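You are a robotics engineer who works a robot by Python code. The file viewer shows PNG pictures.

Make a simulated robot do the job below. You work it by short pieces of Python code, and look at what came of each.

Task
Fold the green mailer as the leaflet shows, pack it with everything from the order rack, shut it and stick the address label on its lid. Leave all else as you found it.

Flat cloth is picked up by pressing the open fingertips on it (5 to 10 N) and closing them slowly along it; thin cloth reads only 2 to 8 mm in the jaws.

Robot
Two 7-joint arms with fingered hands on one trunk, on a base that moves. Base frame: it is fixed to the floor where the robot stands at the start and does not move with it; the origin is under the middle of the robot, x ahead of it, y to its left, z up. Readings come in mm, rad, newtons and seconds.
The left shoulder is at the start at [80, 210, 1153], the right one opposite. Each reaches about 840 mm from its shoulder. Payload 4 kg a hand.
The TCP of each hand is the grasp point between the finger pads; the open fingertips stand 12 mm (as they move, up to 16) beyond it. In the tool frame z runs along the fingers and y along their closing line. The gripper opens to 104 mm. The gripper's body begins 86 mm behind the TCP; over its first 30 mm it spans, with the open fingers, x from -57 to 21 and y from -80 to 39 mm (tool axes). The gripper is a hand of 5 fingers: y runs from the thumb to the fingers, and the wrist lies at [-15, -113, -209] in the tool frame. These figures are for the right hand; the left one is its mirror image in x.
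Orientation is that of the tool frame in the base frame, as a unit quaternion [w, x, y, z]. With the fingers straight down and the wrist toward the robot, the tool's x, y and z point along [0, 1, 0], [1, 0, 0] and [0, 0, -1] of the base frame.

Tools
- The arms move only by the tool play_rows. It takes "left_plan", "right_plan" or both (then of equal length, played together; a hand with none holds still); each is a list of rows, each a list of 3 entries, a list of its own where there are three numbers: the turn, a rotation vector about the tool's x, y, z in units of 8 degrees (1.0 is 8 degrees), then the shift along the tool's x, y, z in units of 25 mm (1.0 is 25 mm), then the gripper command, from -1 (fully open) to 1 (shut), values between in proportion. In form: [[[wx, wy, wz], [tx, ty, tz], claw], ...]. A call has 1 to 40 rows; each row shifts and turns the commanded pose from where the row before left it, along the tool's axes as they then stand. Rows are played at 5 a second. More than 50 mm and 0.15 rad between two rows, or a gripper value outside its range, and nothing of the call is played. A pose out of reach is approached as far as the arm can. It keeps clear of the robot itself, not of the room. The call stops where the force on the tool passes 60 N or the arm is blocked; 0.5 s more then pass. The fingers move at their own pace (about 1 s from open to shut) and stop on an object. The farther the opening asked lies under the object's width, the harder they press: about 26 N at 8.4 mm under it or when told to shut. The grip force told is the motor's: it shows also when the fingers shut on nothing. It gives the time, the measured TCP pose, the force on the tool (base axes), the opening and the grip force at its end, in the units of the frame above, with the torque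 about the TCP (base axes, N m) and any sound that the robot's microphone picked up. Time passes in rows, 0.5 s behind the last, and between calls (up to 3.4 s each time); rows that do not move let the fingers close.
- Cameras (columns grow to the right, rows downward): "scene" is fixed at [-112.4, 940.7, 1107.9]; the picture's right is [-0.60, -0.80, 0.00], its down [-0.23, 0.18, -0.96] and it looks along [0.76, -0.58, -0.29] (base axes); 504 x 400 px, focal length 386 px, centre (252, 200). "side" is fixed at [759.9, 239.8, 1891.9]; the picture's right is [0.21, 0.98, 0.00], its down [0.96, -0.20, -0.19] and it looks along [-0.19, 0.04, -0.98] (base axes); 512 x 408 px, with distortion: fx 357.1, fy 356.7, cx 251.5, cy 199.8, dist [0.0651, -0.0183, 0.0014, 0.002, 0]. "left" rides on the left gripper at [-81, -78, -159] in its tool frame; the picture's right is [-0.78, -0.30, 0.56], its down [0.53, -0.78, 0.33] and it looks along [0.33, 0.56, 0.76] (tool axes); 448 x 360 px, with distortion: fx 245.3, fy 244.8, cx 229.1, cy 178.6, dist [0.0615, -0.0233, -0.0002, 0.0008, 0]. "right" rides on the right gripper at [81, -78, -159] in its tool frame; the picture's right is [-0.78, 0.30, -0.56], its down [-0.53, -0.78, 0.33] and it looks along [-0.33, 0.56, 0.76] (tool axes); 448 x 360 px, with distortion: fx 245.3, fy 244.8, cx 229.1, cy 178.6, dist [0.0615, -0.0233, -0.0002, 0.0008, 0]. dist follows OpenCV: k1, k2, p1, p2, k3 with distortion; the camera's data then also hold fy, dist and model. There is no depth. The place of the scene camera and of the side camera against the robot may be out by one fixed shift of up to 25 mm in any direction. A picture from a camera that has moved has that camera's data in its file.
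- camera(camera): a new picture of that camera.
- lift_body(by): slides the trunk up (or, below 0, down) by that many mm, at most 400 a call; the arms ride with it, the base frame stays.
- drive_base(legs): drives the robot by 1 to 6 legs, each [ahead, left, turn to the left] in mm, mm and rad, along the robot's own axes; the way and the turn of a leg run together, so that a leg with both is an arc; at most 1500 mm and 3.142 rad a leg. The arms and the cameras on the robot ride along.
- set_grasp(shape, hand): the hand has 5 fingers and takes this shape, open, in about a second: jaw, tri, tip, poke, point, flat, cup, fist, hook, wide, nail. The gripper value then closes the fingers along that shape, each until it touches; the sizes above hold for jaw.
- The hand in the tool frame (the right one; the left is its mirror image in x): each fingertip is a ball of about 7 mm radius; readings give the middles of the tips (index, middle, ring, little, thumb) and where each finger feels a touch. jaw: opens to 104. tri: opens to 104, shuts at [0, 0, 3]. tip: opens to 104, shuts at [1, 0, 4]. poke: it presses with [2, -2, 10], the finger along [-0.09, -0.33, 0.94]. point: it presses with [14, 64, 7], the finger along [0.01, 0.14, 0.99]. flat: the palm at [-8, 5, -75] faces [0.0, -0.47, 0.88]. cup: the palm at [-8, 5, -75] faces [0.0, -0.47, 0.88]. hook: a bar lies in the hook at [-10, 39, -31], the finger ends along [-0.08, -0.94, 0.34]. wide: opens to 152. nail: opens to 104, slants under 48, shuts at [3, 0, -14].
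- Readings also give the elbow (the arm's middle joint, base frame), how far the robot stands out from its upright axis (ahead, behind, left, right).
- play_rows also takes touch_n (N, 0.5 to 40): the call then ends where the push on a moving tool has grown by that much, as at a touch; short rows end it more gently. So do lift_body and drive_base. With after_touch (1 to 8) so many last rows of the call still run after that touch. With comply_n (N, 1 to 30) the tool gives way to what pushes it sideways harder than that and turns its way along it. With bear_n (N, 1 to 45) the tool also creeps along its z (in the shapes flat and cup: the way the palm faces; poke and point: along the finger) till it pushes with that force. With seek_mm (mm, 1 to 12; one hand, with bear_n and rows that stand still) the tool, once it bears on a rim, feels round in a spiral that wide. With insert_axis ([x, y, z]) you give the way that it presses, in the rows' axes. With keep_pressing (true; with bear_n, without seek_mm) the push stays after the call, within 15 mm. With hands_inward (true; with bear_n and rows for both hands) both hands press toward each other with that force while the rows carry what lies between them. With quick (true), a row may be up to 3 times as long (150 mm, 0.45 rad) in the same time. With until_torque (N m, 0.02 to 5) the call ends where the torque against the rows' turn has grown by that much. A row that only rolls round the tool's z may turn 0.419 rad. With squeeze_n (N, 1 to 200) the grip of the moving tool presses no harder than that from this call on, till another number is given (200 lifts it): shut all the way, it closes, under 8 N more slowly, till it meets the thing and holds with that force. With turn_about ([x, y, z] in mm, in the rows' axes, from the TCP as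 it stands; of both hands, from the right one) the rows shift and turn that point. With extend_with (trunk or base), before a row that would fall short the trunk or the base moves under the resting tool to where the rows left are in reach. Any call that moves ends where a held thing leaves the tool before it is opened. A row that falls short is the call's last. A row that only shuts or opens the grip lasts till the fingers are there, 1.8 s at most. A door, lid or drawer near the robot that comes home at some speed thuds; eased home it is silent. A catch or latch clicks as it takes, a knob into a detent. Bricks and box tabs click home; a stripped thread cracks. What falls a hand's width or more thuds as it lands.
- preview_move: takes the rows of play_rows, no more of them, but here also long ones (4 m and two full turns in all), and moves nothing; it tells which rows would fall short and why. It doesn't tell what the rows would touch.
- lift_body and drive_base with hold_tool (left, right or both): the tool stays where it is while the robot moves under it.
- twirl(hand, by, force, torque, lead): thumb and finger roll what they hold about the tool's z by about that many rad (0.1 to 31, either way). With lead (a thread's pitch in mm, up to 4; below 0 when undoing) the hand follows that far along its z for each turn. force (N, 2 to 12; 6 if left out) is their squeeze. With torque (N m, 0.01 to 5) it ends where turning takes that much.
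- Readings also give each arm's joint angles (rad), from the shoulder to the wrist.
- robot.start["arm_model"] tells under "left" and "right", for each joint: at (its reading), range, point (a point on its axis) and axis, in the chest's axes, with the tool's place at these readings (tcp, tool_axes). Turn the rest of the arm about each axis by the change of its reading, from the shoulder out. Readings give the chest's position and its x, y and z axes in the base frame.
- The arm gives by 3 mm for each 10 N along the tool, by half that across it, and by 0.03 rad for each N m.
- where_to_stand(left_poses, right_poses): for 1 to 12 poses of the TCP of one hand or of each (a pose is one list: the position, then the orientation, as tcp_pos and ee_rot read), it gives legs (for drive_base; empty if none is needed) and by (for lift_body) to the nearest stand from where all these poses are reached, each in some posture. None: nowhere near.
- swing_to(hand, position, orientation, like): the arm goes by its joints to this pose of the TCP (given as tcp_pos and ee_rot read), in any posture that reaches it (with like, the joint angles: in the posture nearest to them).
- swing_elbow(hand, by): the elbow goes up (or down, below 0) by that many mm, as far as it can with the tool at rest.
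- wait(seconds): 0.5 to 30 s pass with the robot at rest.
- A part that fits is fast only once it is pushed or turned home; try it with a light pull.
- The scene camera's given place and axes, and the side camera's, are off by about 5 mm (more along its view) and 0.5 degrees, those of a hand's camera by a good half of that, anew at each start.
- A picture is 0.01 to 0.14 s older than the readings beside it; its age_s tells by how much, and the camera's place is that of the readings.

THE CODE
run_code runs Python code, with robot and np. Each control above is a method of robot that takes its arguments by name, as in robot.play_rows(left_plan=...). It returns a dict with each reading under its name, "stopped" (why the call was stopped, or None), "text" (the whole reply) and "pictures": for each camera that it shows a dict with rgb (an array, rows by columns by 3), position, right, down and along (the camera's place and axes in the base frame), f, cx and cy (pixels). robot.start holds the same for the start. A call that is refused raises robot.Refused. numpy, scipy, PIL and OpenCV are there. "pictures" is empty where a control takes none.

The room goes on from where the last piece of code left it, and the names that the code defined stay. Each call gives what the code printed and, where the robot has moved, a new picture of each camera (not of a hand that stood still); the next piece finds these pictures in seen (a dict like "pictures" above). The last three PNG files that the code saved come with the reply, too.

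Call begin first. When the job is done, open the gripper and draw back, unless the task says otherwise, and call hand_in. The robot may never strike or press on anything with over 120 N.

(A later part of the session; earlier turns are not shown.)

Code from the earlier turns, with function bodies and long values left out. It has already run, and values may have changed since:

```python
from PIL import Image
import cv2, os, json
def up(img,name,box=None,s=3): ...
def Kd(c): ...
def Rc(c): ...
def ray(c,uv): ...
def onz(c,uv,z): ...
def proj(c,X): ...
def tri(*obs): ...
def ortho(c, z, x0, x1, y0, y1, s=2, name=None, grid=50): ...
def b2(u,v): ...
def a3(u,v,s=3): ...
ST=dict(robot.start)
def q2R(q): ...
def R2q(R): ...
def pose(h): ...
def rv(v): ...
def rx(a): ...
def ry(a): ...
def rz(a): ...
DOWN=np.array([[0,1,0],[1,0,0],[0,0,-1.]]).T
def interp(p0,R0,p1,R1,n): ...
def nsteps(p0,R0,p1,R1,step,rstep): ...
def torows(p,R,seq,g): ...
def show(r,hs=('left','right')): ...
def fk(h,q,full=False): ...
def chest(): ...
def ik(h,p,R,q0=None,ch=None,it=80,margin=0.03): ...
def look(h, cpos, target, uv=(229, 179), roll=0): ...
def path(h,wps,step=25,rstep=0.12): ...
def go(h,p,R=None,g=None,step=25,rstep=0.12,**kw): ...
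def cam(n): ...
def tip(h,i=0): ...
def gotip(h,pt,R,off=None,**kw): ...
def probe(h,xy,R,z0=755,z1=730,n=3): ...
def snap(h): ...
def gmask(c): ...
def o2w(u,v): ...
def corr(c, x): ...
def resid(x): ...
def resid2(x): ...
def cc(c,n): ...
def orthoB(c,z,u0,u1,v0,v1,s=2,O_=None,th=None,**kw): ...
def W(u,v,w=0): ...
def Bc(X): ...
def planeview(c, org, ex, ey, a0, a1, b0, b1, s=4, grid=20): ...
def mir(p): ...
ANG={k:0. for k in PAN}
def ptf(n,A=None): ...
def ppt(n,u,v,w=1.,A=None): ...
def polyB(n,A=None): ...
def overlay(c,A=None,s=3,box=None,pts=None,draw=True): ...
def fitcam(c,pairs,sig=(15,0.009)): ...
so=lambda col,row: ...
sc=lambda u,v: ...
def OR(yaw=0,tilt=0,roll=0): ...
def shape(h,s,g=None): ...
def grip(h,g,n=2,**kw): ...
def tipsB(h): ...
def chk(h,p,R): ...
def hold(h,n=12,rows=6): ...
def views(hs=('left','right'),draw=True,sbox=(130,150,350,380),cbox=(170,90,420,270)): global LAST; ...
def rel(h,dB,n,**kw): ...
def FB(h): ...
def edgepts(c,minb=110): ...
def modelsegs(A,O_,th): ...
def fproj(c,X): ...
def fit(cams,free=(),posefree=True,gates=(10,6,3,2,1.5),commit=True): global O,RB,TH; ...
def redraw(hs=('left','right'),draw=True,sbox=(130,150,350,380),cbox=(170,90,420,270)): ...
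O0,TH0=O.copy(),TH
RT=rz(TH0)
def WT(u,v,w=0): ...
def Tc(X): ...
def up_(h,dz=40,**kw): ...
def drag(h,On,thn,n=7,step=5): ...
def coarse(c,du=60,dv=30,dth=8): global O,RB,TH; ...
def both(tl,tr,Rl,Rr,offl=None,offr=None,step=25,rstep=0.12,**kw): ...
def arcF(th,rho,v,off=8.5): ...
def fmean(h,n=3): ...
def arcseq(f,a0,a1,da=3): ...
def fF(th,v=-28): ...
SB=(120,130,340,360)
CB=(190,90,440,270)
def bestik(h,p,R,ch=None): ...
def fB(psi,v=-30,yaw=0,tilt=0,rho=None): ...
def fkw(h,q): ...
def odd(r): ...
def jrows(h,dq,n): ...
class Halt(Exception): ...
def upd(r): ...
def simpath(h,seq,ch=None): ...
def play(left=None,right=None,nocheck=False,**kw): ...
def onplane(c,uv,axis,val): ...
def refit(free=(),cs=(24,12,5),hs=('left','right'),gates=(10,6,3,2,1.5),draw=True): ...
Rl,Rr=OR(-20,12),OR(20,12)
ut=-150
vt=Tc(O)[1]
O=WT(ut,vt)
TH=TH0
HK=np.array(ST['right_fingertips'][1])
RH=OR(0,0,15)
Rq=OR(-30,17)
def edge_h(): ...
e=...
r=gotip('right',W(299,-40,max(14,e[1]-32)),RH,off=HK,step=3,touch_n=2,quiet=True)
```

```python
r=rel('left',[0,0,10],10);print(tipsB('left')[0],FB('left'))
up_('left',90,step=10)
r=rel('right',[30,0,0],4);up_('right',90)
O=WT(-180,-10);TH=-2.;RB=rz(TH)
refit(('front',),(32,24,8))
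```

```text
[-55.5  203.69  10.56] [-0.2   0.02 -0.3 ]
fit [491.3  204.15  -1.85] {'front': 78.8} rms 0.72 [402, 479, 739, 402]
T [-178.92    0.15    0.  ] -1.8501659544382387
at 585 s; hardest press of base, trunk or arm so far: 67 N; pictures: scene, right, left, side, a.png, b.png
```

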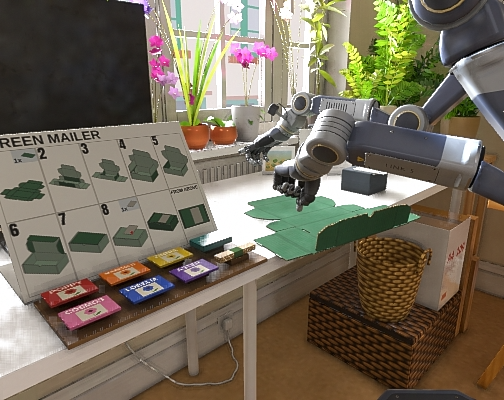

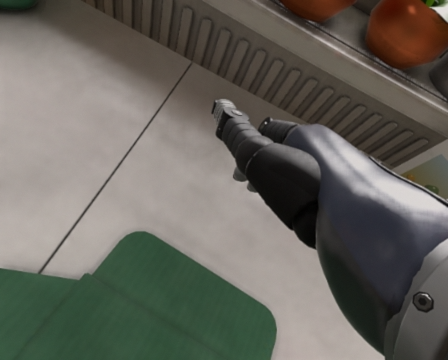

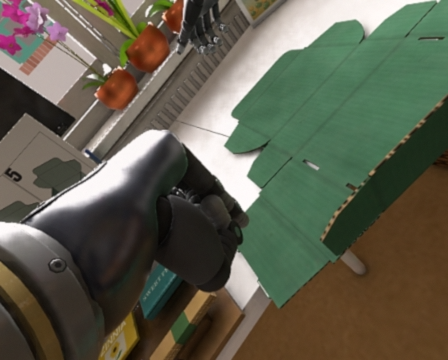

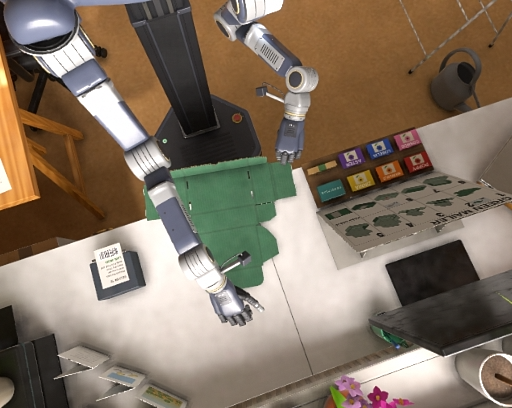

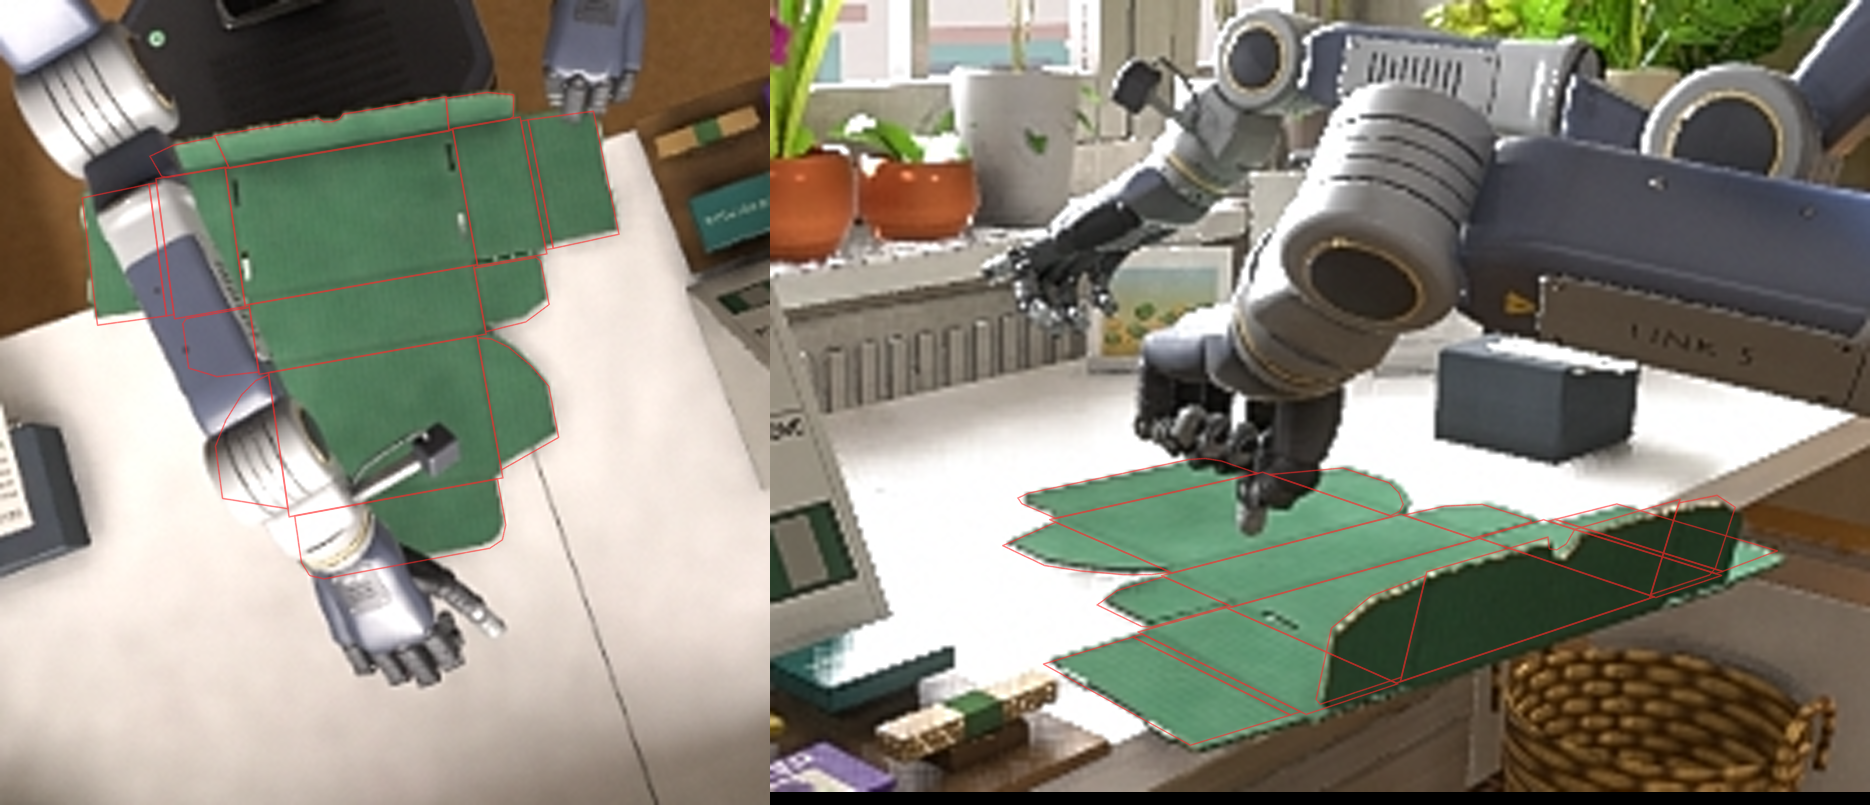

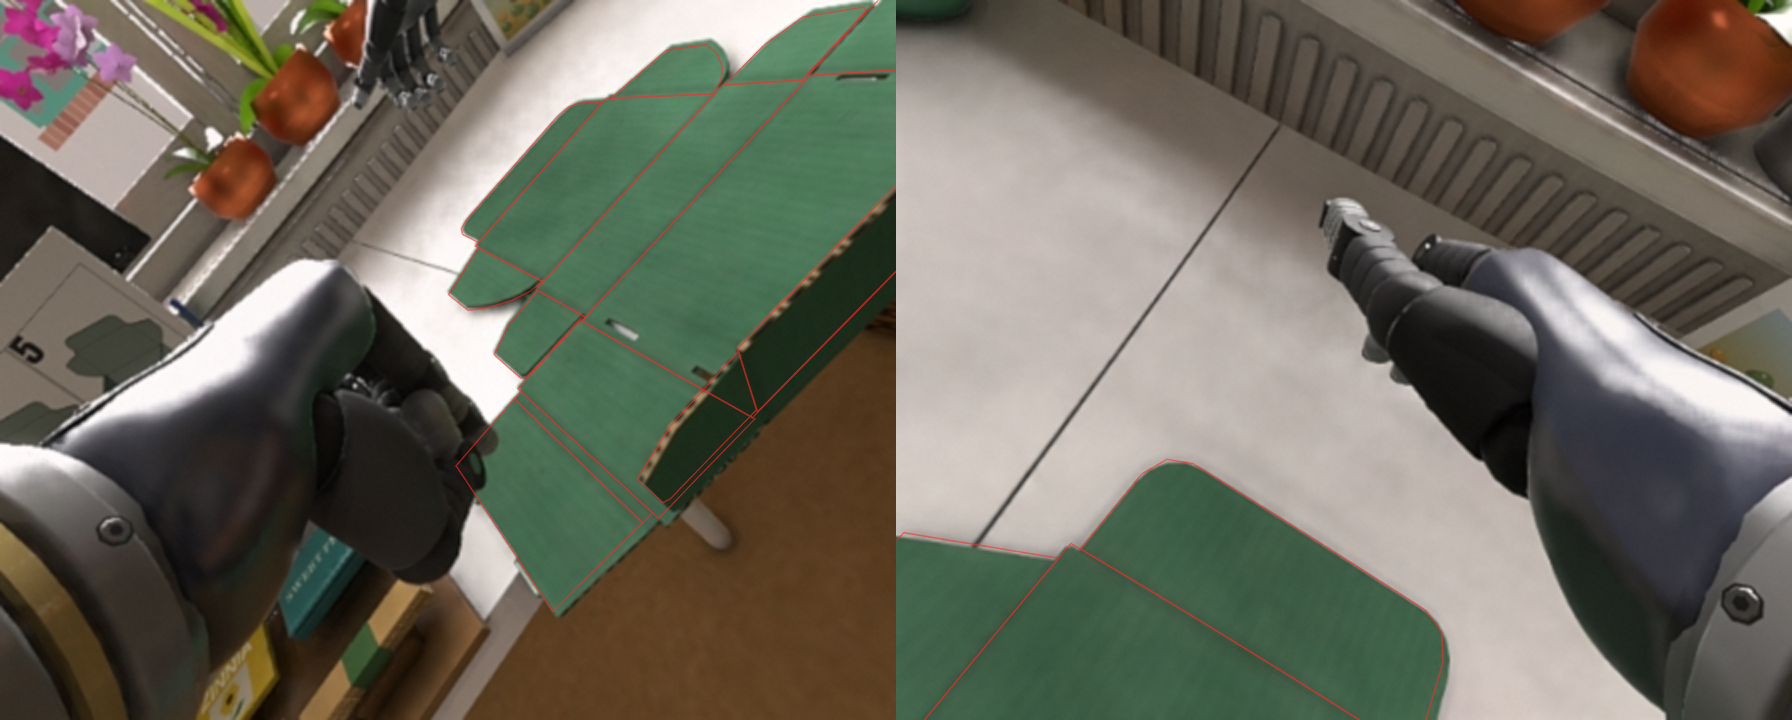

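```python
go('right',W(-20,-200,130),OR(0,5),quiet=True)
shape('right','jaw');shape('right','poke',1)
Rl=Rr=RT@DOWN@rx(-14)
both(W(-85,212,100),W(-85,-212,100),Rl,Rr,quiet=True)
both(W(-80,212,-1),W(-80,-212,-5),Rl,Rr,quiet=True,step=10,touch_n=3);print(ST['stopped'],ST['left_joint angles'],ST['right_joint angles'])
ut=-155;vt=Tc(O)[1]
both(WT(ut-61.5-7,vt+212,1),WT(ut-61.5-7,vt-212,1),Rl,Rr,step=3,quiet=True,touch_n=4);print(Tc(tip('left')),Tc(tip('right')),ST['stopped'])
both(tip('left')+RT@[-8,0,0],tip('right')+RT@[-8,0,0],Rl,Rr,quiet=True)
both(tip('left')+RT@[0,0,100],tip('right')+RT@[0,0,110],Rl,Rr,quiet=True)
O=WT(ut,vt);TH=TH0;RB=rz(TH);refit(('front',),(12,16,3))
```

```text
None [0.166, -0.695, 0.054, 1.937, 0.49, -0.401, -0.557] [-0.143, -0.935, 0.033, 1.965, -0.48, -0.168, 0.572]
[-222.24  212.54    0.94] [-221.63 -210.99    2.61] None
fit [524.63 205.56   7.04] {'front': 81.5} rms 0.68 [626, 562, 483, 583]
T [-145.66   -2.51    0.  ] 7.035111824432725
at 606 s; hardest press of base, trunk or arm so far: 67 N; pictures: scene, right, left, side, a.png, b.png
```

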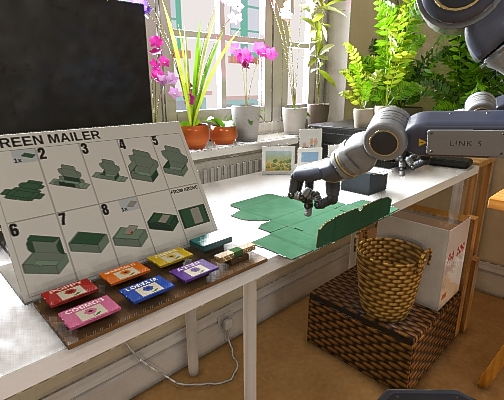

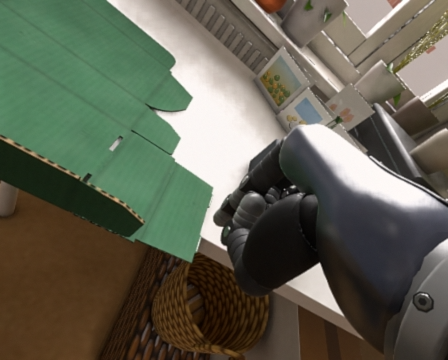

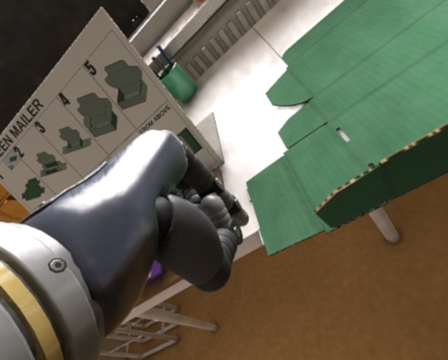

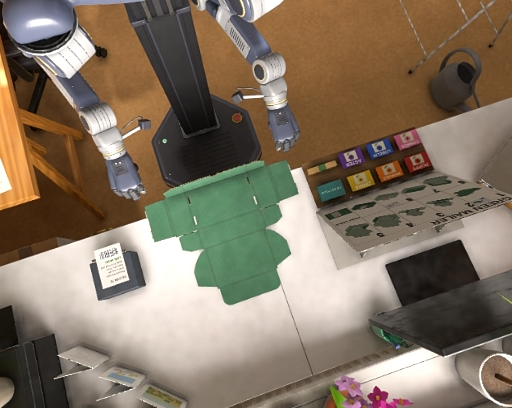

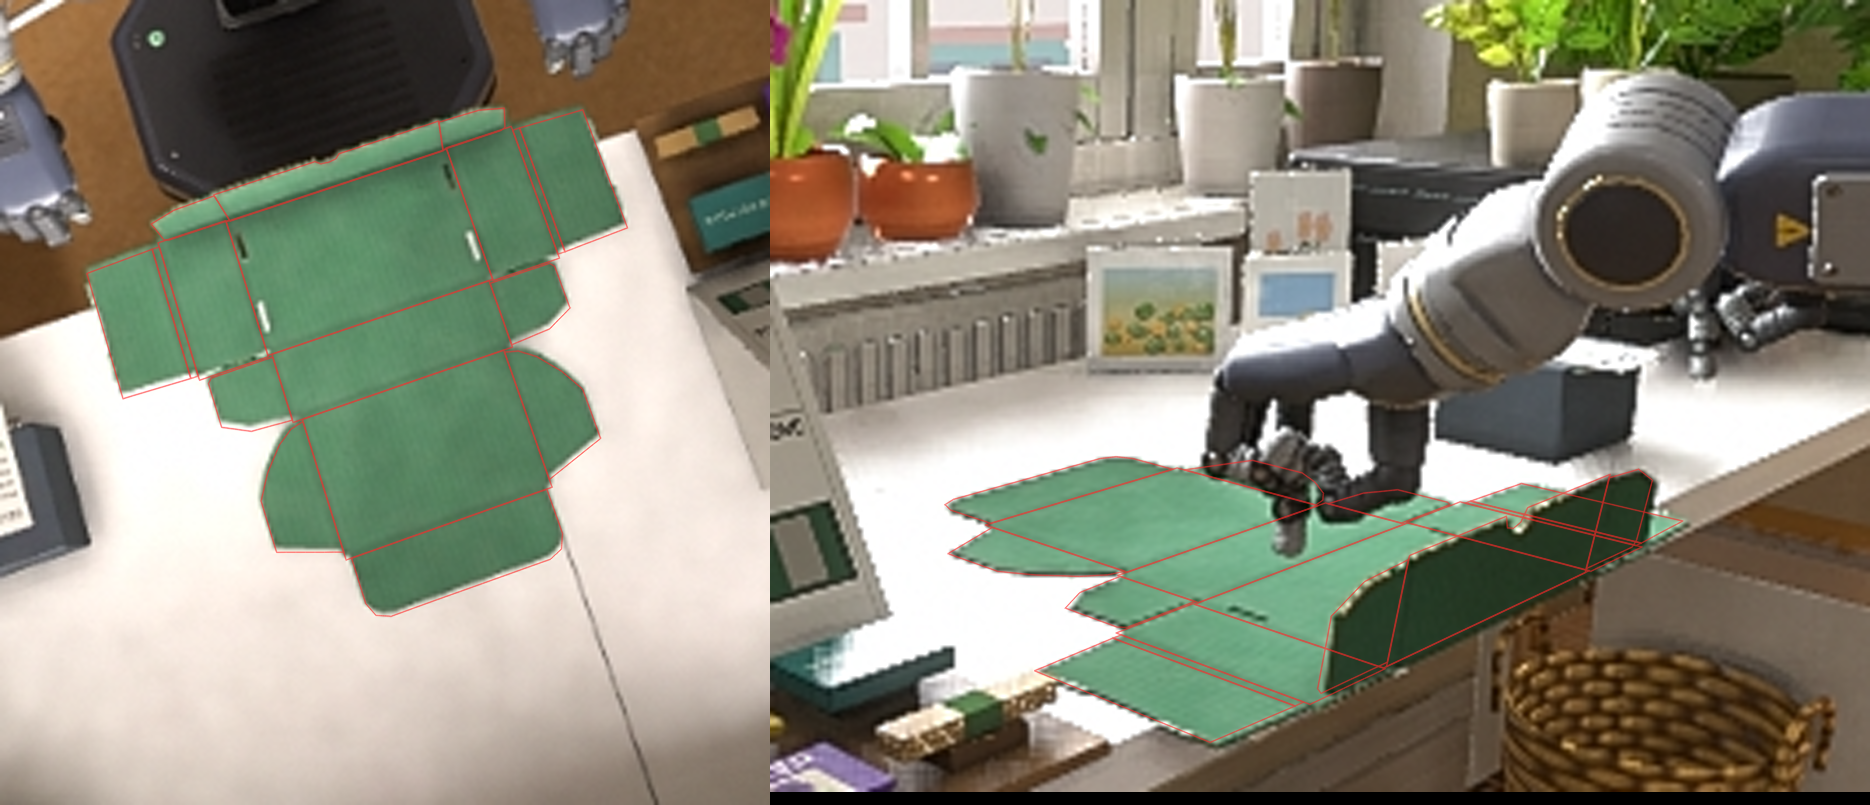

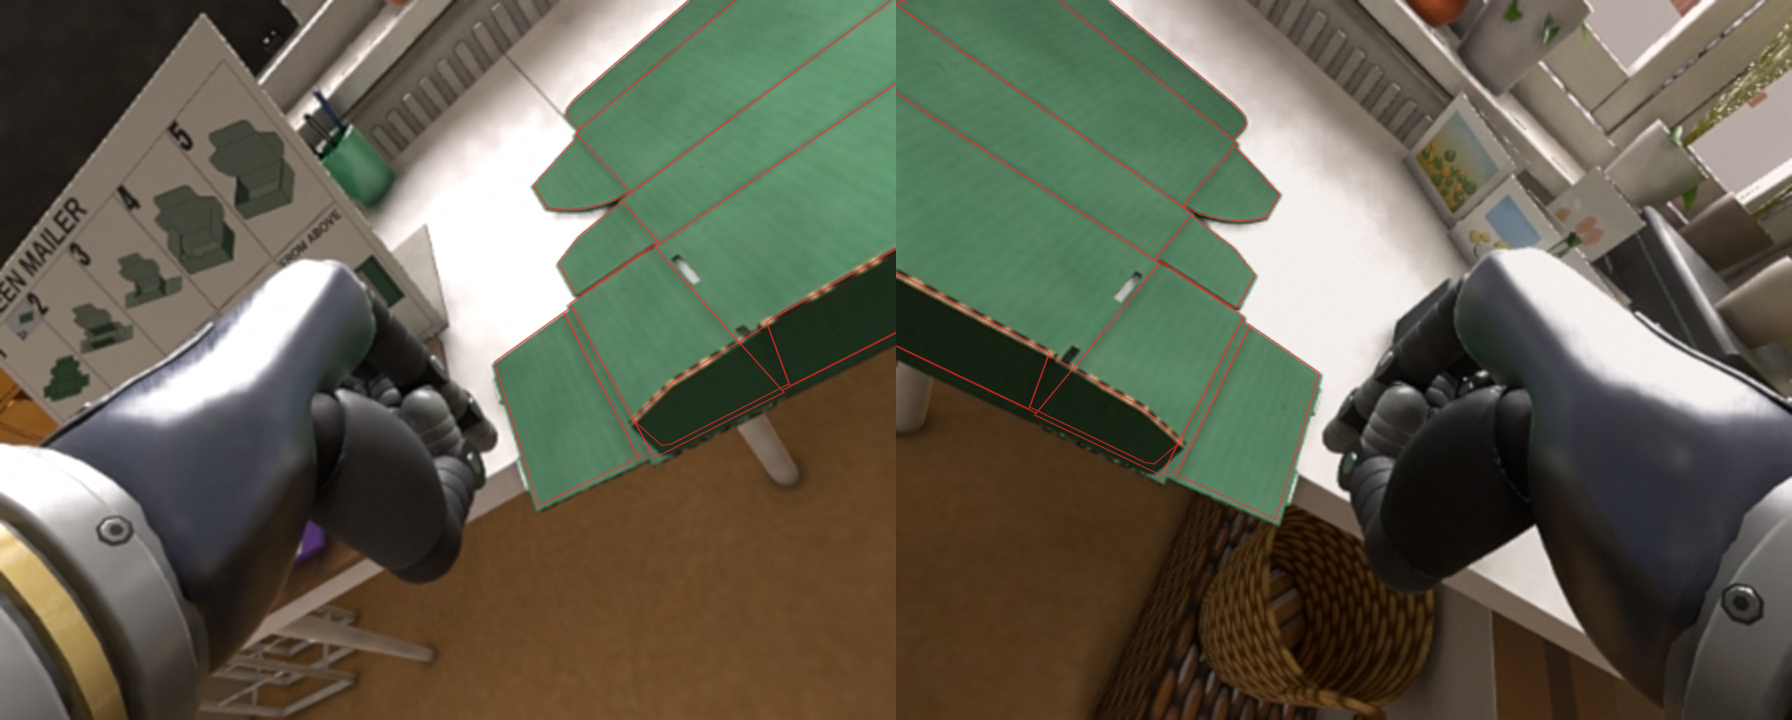

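```python
def tipsW(h):
    p,R=pose(h);return p+np.array(ST[h+'_fingertips'])@R.T
def tipzoom(c,X,s=8,hw=22,rad=7):
    uv=proj(c,X)[0];x0,y0=int(uv[0])-hw,int(uv[1])-hw
    im=np.pad(c['rgb'],((60,60),(60,60),(0,0)))[y0+60:y0+60+2*hw,x0+60:x0+60+2*hw]
    im=cv2.resize((255*(im/255.)**0.7).astype(np.uint8),None,fx=s,fy=s,interpolation=cv2.INTER_CUBIC)
    d=np.linalg.norm(X-c['position']);cv2.circle(im,tuple(((uv-[x0,y0]+.5)*s).astype(int).tolist()),int(rad*c['f']/d*s),(255,0,0),1);return im
row=[]
for h in('left','right'):
    c=cam(h);row+=[tipzoom(c,tipsW(h)[0]),tipzoom(cc(c,h),tipsW(h)[0])]
c=cc(cam('scene'),'scene');row2=[tipzoom(c,tipsW('left')[0],16,11),tipzoom(c,tipsW('right')[0],16,11)]
c=cc(cam('side'),'side');row2+=[tipzoom(c,tipsW('left')[0],16,11),tipzoom(c,tipsW('right')[0],16,11)]
Image.fromarray(np.vstack([np.hstack(row),np.hstack(row2)])).save('a.png')
```

```text
at 606 s; hardest press of base, trunk or arm so far: 67 N; pictures: a.png
```

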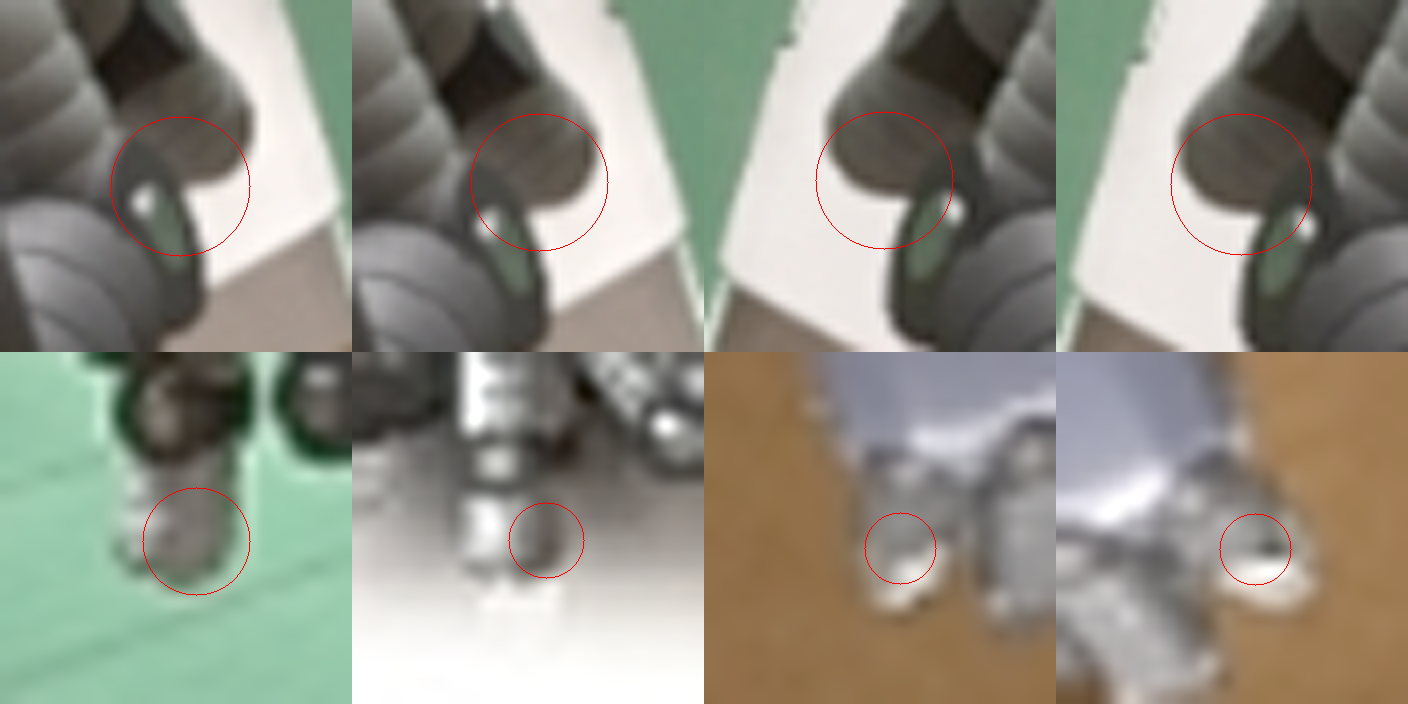

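```python
shape('right','jaw');shape('right','hook');HK=np.array(ST['right_fingertips'][1])
RH=OR(0,0,15);Rq=OR(-30,17)
gotip('left',W(-52,200,100),Rq,quiet=True)
gotip('left',W(-52,200,17),Rq,quiet=True,step=10)
gotip('right',W(250,-100,130),RH,off=HK,quiet=True)
gotip('right',W(350,-45,60),RH,off=HK,quiet=True)
r=gotip('right',W(350,-45,14),RH,off=HK,step=6,touch_n=3,quiet=True);print(tipsB('right'),r['stopped'],edge_h())
gotip('left',W(-52,200,10),Rq,step=1,quiet=True)
for i in range(8):
    e=edge_h();print(tipsB('left')[0],FB('left'),e)
    if e is not None and e[1]>34: break
    rel('left',[0,0,-0.9],2)
views(sbox=SB,cbox=CB)
```

```text
[[345.02 -28.88  24.56]
 [347.64 -46.1   13.11]
 [342.77 -64.59  14.07]
 [333.11 -85.62  23.36]
 [361.1    4.33  59.52]] None [11.47 11.65 11.76]
[-53.39 199.24  11.41] [-0.16 -0.48 -0.2 ] [16.95 17.08 17.23]
[-52.03 197.86   8.81] [-0.42 -0.96  0.2 ] [17.04 17.18 17.3 ]
[-51.97 197.55   8.41] [0.73 1.02 1.  ] [17.06 17.19 17.33]
[-52.86 198.05   9.51] [-0.25  0.43  3.1 ] [16.71 16.86 17.01]
[-52.83 198.34   9.52] [-0.26 -0.47  4.  ] [16.84 16.99 17.12]
[-51.47 199.97   8.64] [-1.08 -0.57  4.  ] [32.41 32.53 32.65]
[-50.48 199.     6.67] [-1.6  0.1  3.2] [48.28 48.38 48.49]
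at 627 s; hardest press of base, trunk or arm so far: 67 N; pictures: scene, right, left, side, a.png, b.png
```

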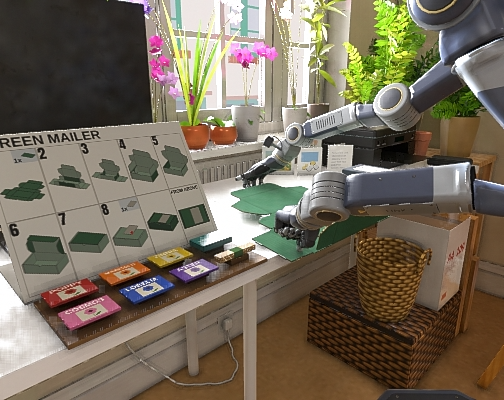

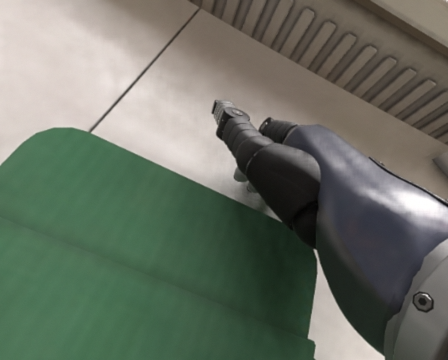

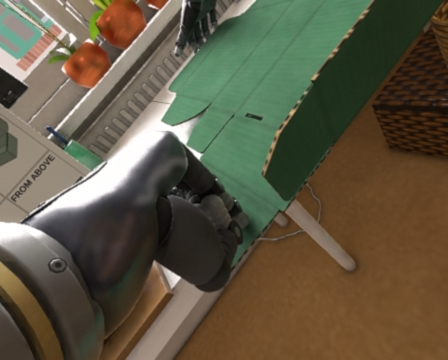

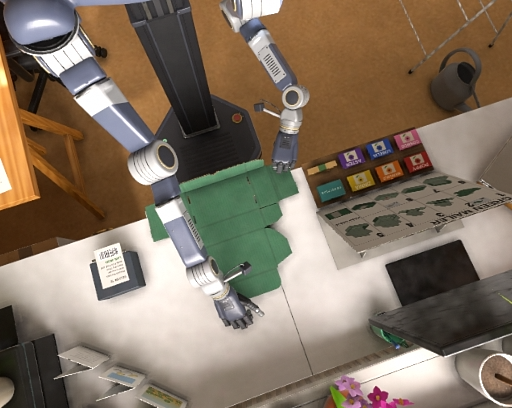

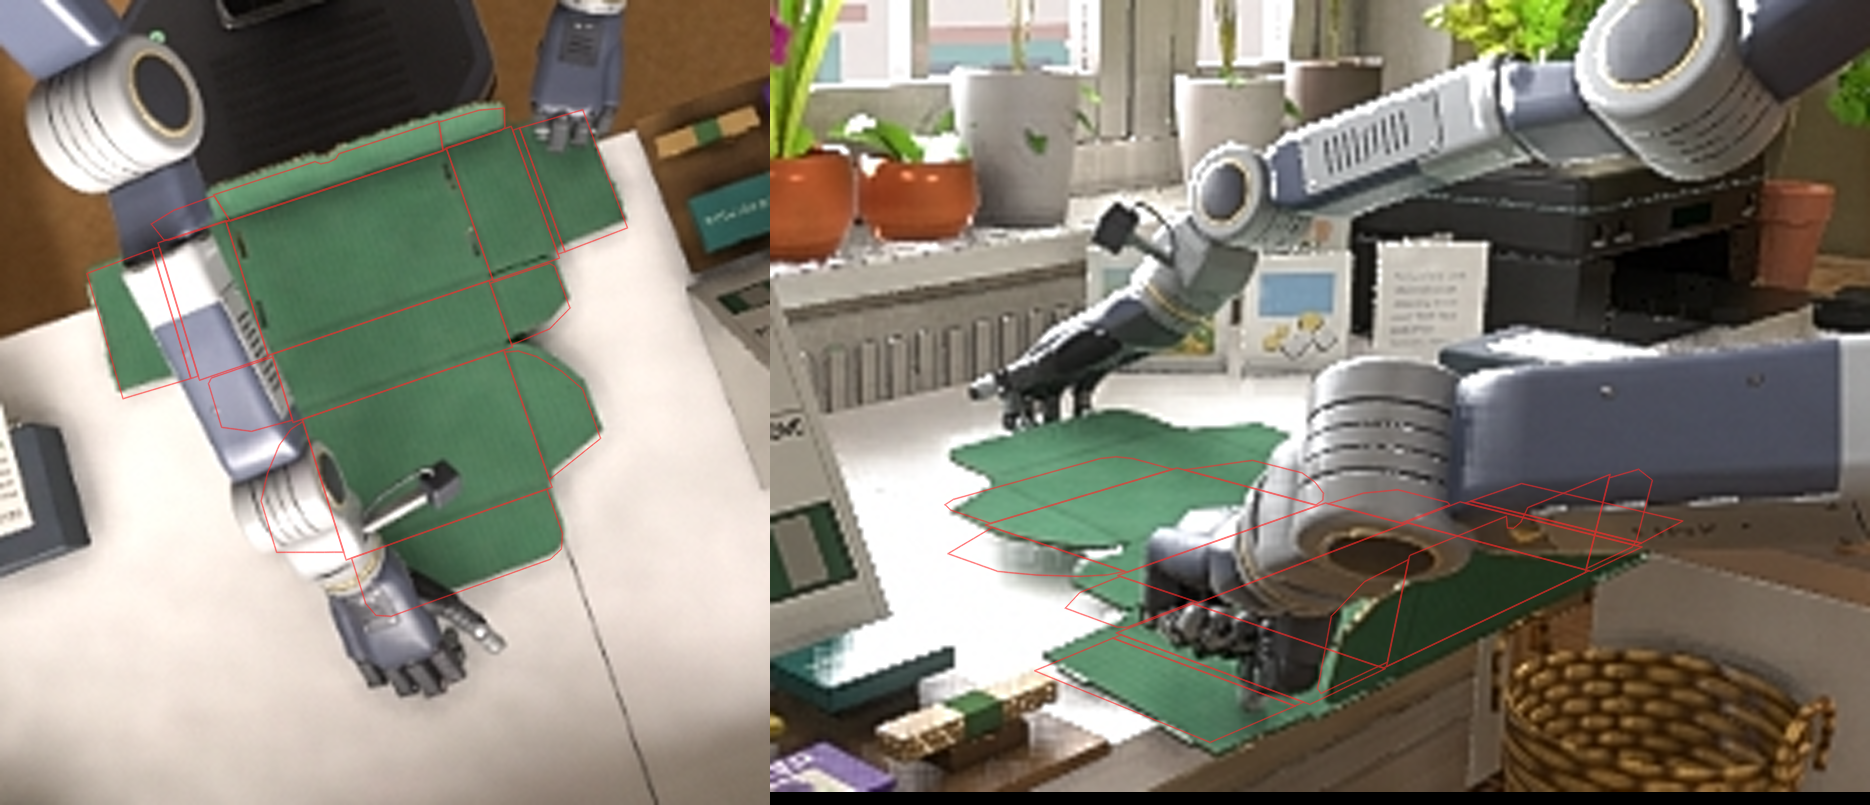

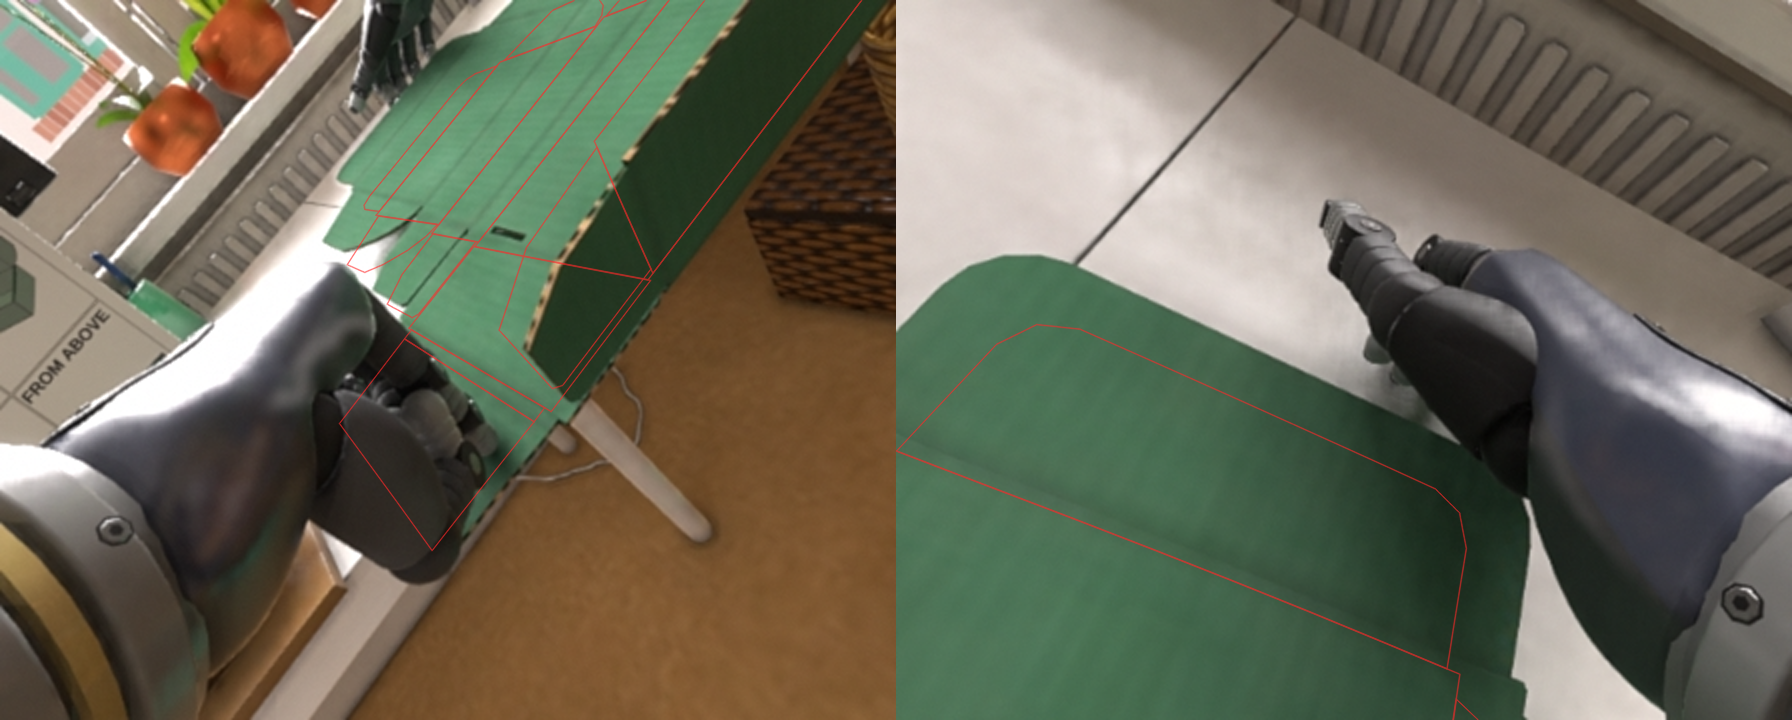

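```python
rel('left',[0,0,-0.8],2);print(tipsB('left')[0],FB('left'),edge_h())
c=cc(cam('scene'),'scene');e=edgepts(c);q=np.array([onplane(c,uv,1,89) for uv in e]);ok=(q[:,0]>285)&(q[:,0]<320)&(q[:,2]>10)&(q[:,2]<90);print(q[ok][np.argsort(-q[ok,0])[:3]])
for u in(325,312,301):
    r=gotip('right',W(u,-45,14),RH,off=HK,step=3,touch_n=2,quiet=True);print(tipsB('right')[1],r['stopped'],r.get('right_touch'),edge_h())
    if r.get('right_touch'): break
views(sbox=SB,cbox=CB)
```

```text
[-52.46 198.55   6.91] [0.08 1.5  3.7 ] [56.05 56.15 56.24]
[[306.71  89.    56.8 ]
 [305.55  89.    57.79]
 [302.12  89.    59.96]]
[320.91 -43.73  14.02] None None [55.49 55.61 55.73]
[310.03 -45.91  16.7 ] None None [53.56 53.65 53.76]
[298.45 -45.12  14.94] stopped in row 5 (right hand): the force on the tool changed by as much as was asked; the commanded pose now lies on the row's line, as far along as the tool got None [44.48 44.63 44.77]
at 633 s; hardest press of base, trunk or arm so far: 67 N; pictures: scene, right, side, a.png, b.png
```

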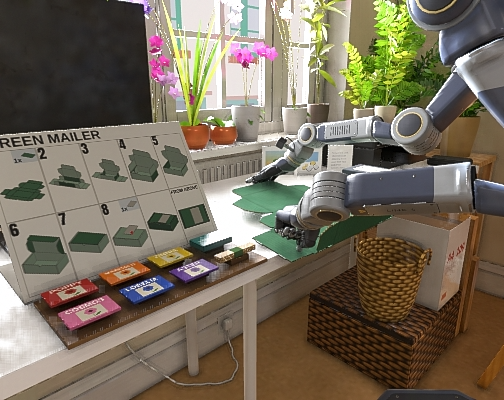

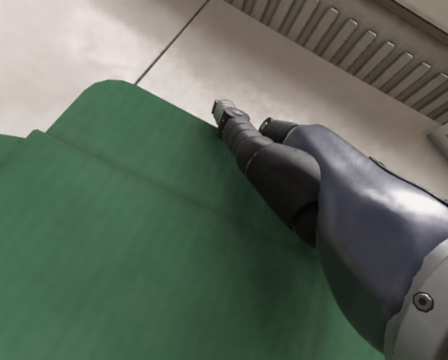

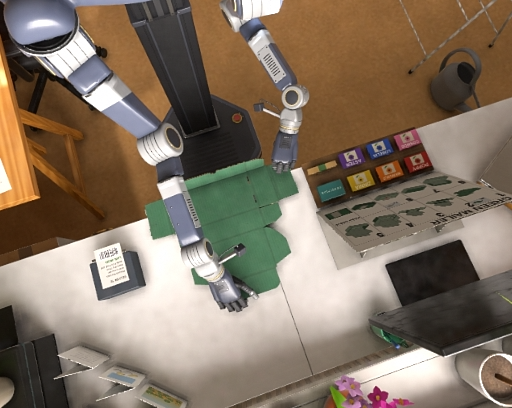

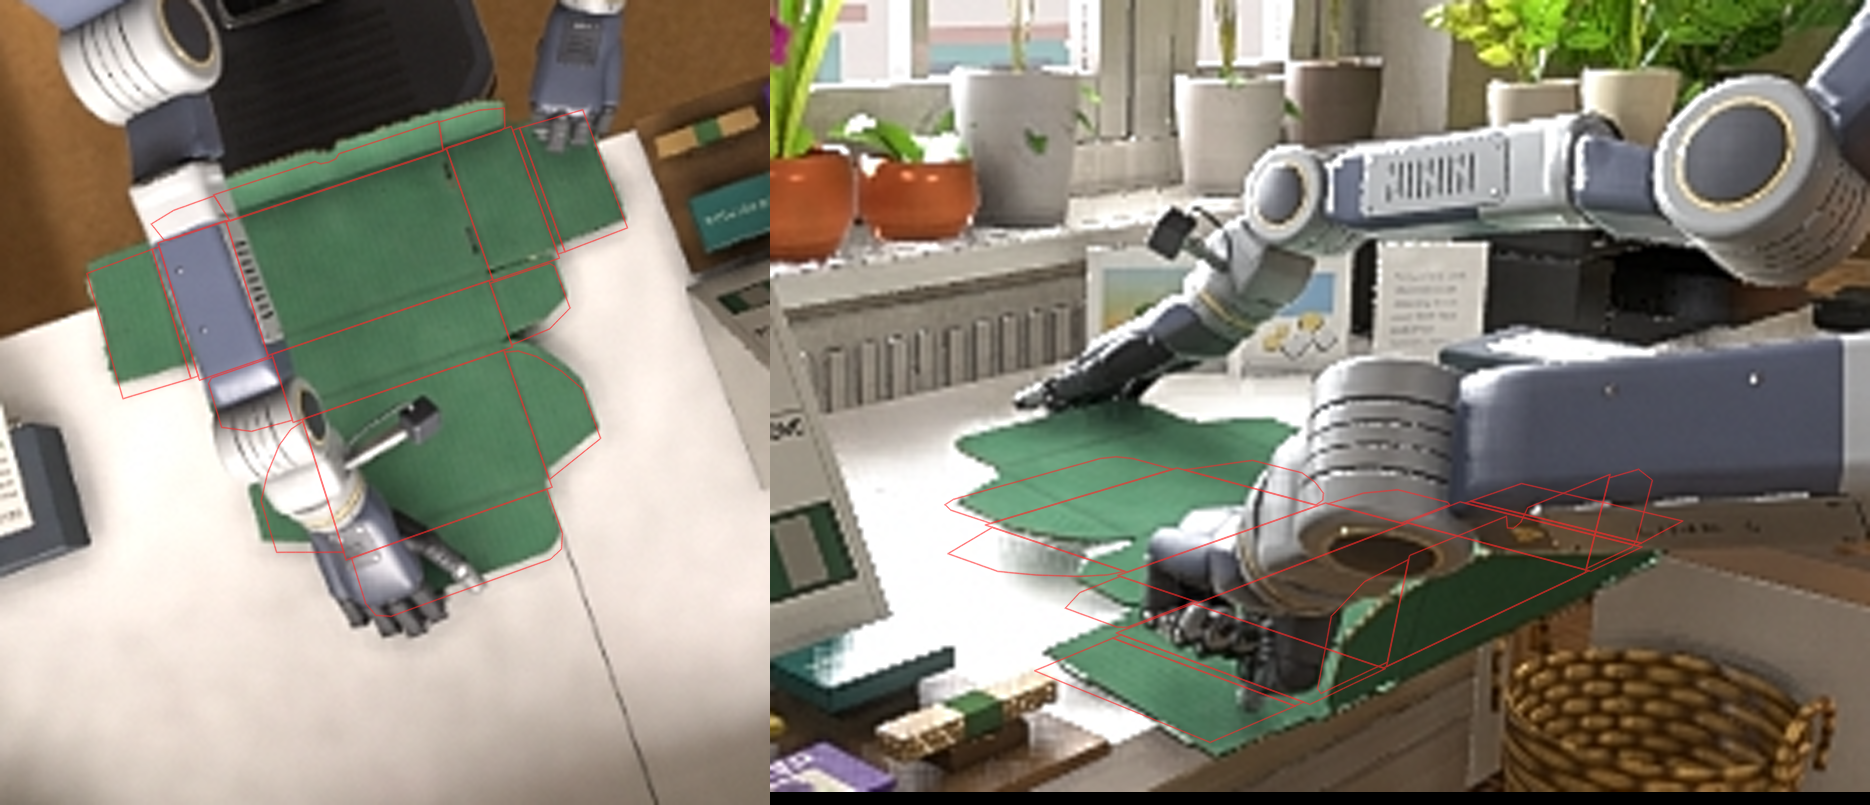

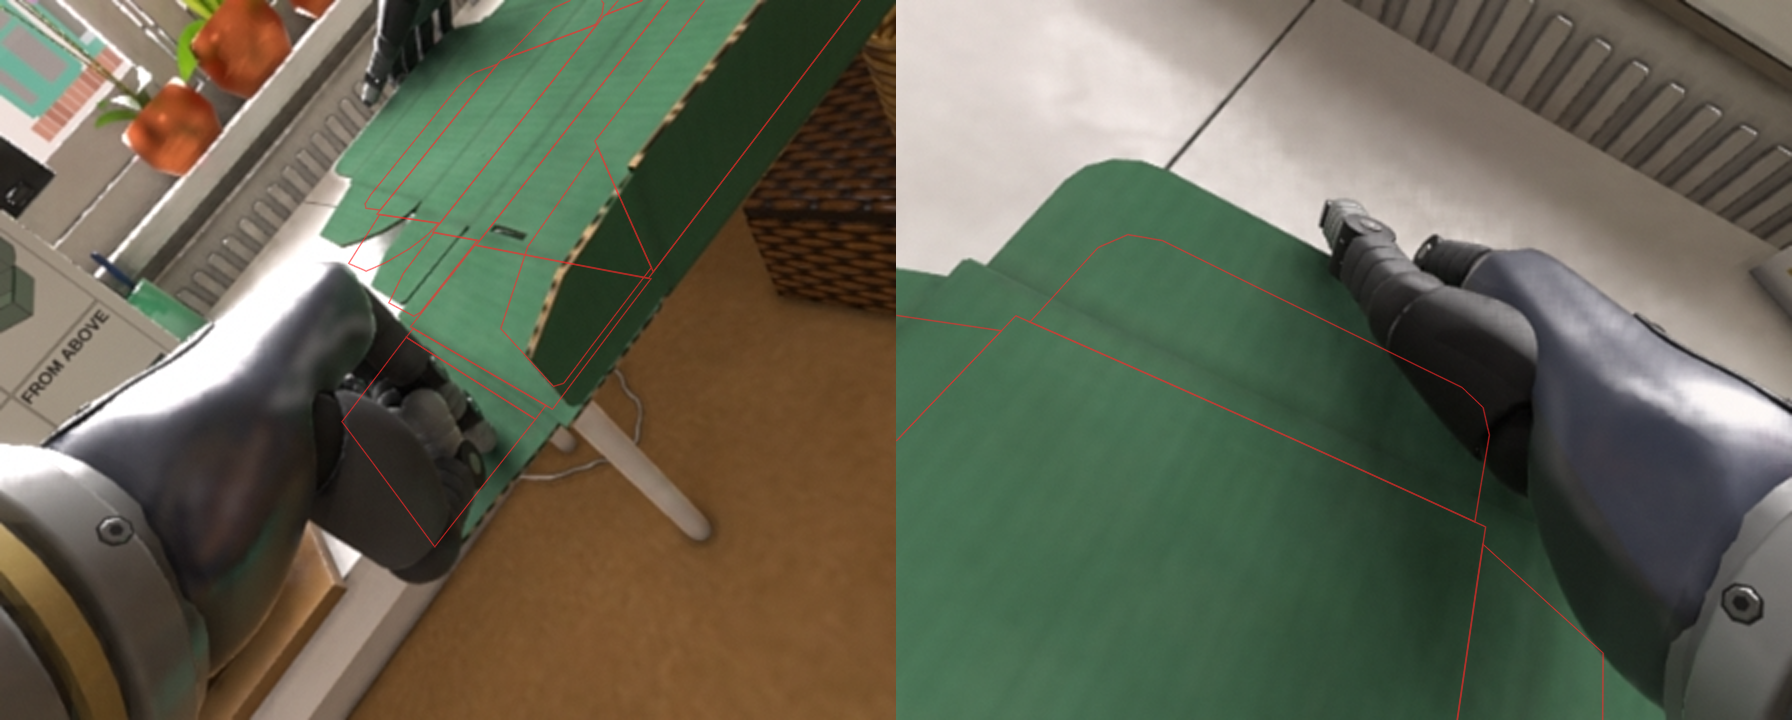

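```python
r=rel('left',[0,0,8],8);up_('left',110,step=12);print(ST.get('right_touch'))
shape('left','jaw');shape('left','tri',0.0)
RL=OR(-80,0)
go('left',W(5,62,115),RL,quiet=True)
go('left',W(5,62,35),RL,quiet=True,step=10)
go('left',W(5,62,5),RL,step=3,touch_n=4,quiet=True)
hold('left',20);print(ST.get('right_touch'),ST['right_fingertips'])
ANG['back']=6;refit(('front','back'),(8,8,2))
```

```text
None
t=649.0 stop=None
 left p=[523.4, 267.1, 749.9] F=[-2.1, -1.1, 19.5] T=[0.11, 0.06, -0.04] w=52.2 ff=0.1
  left_mean force: [-1.84, 0.02, 17.24]
  left_still pressing with: 20
  left_touch: [[-13.4, 34.3, 12.8], [10.4, 31.7, 12.6], None, None, [-3.9, -37.9, 11.6]]
  right_mean force: [0.44, -0.14, -0.42]
  right_touch: [None, None, None, [-45.7, 33.0, -39.8], None]
  left joints allow a turn about the tool's z of: [2.443, -2.443]
  hardest press of base, trunk or arm so far: 67 N
  stops so far: 5
[[ 2.77 28.41 11.75]
 [20.72 30.25 11.62]
 [29.14 72.29 69.97]
 [40.25 75.39 77.41]
 [-0.79 94.18 11.81]]
[None, None, None, [-45.7, 33.0, -39.8], None] [[7.9, 33.8, -16.4], [-11.3, 35.9, -9.9], [-27.9, 31.3, -15.8], [-46.8, 21.3, -30.0], [49.4, 49.4, -41.7]]
fit [517.34 205.33   7.48] {'front': 80.5, 'back': 8.7} rms 0.65 [521, 470, 492, 443]
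T [-152.93   -1.84    0.  ] 7.4803908650916595
at 649 s; hardest press of base, trunk or arm so far: 67 N; pictures: scene, left, side, a.png, b.png
```

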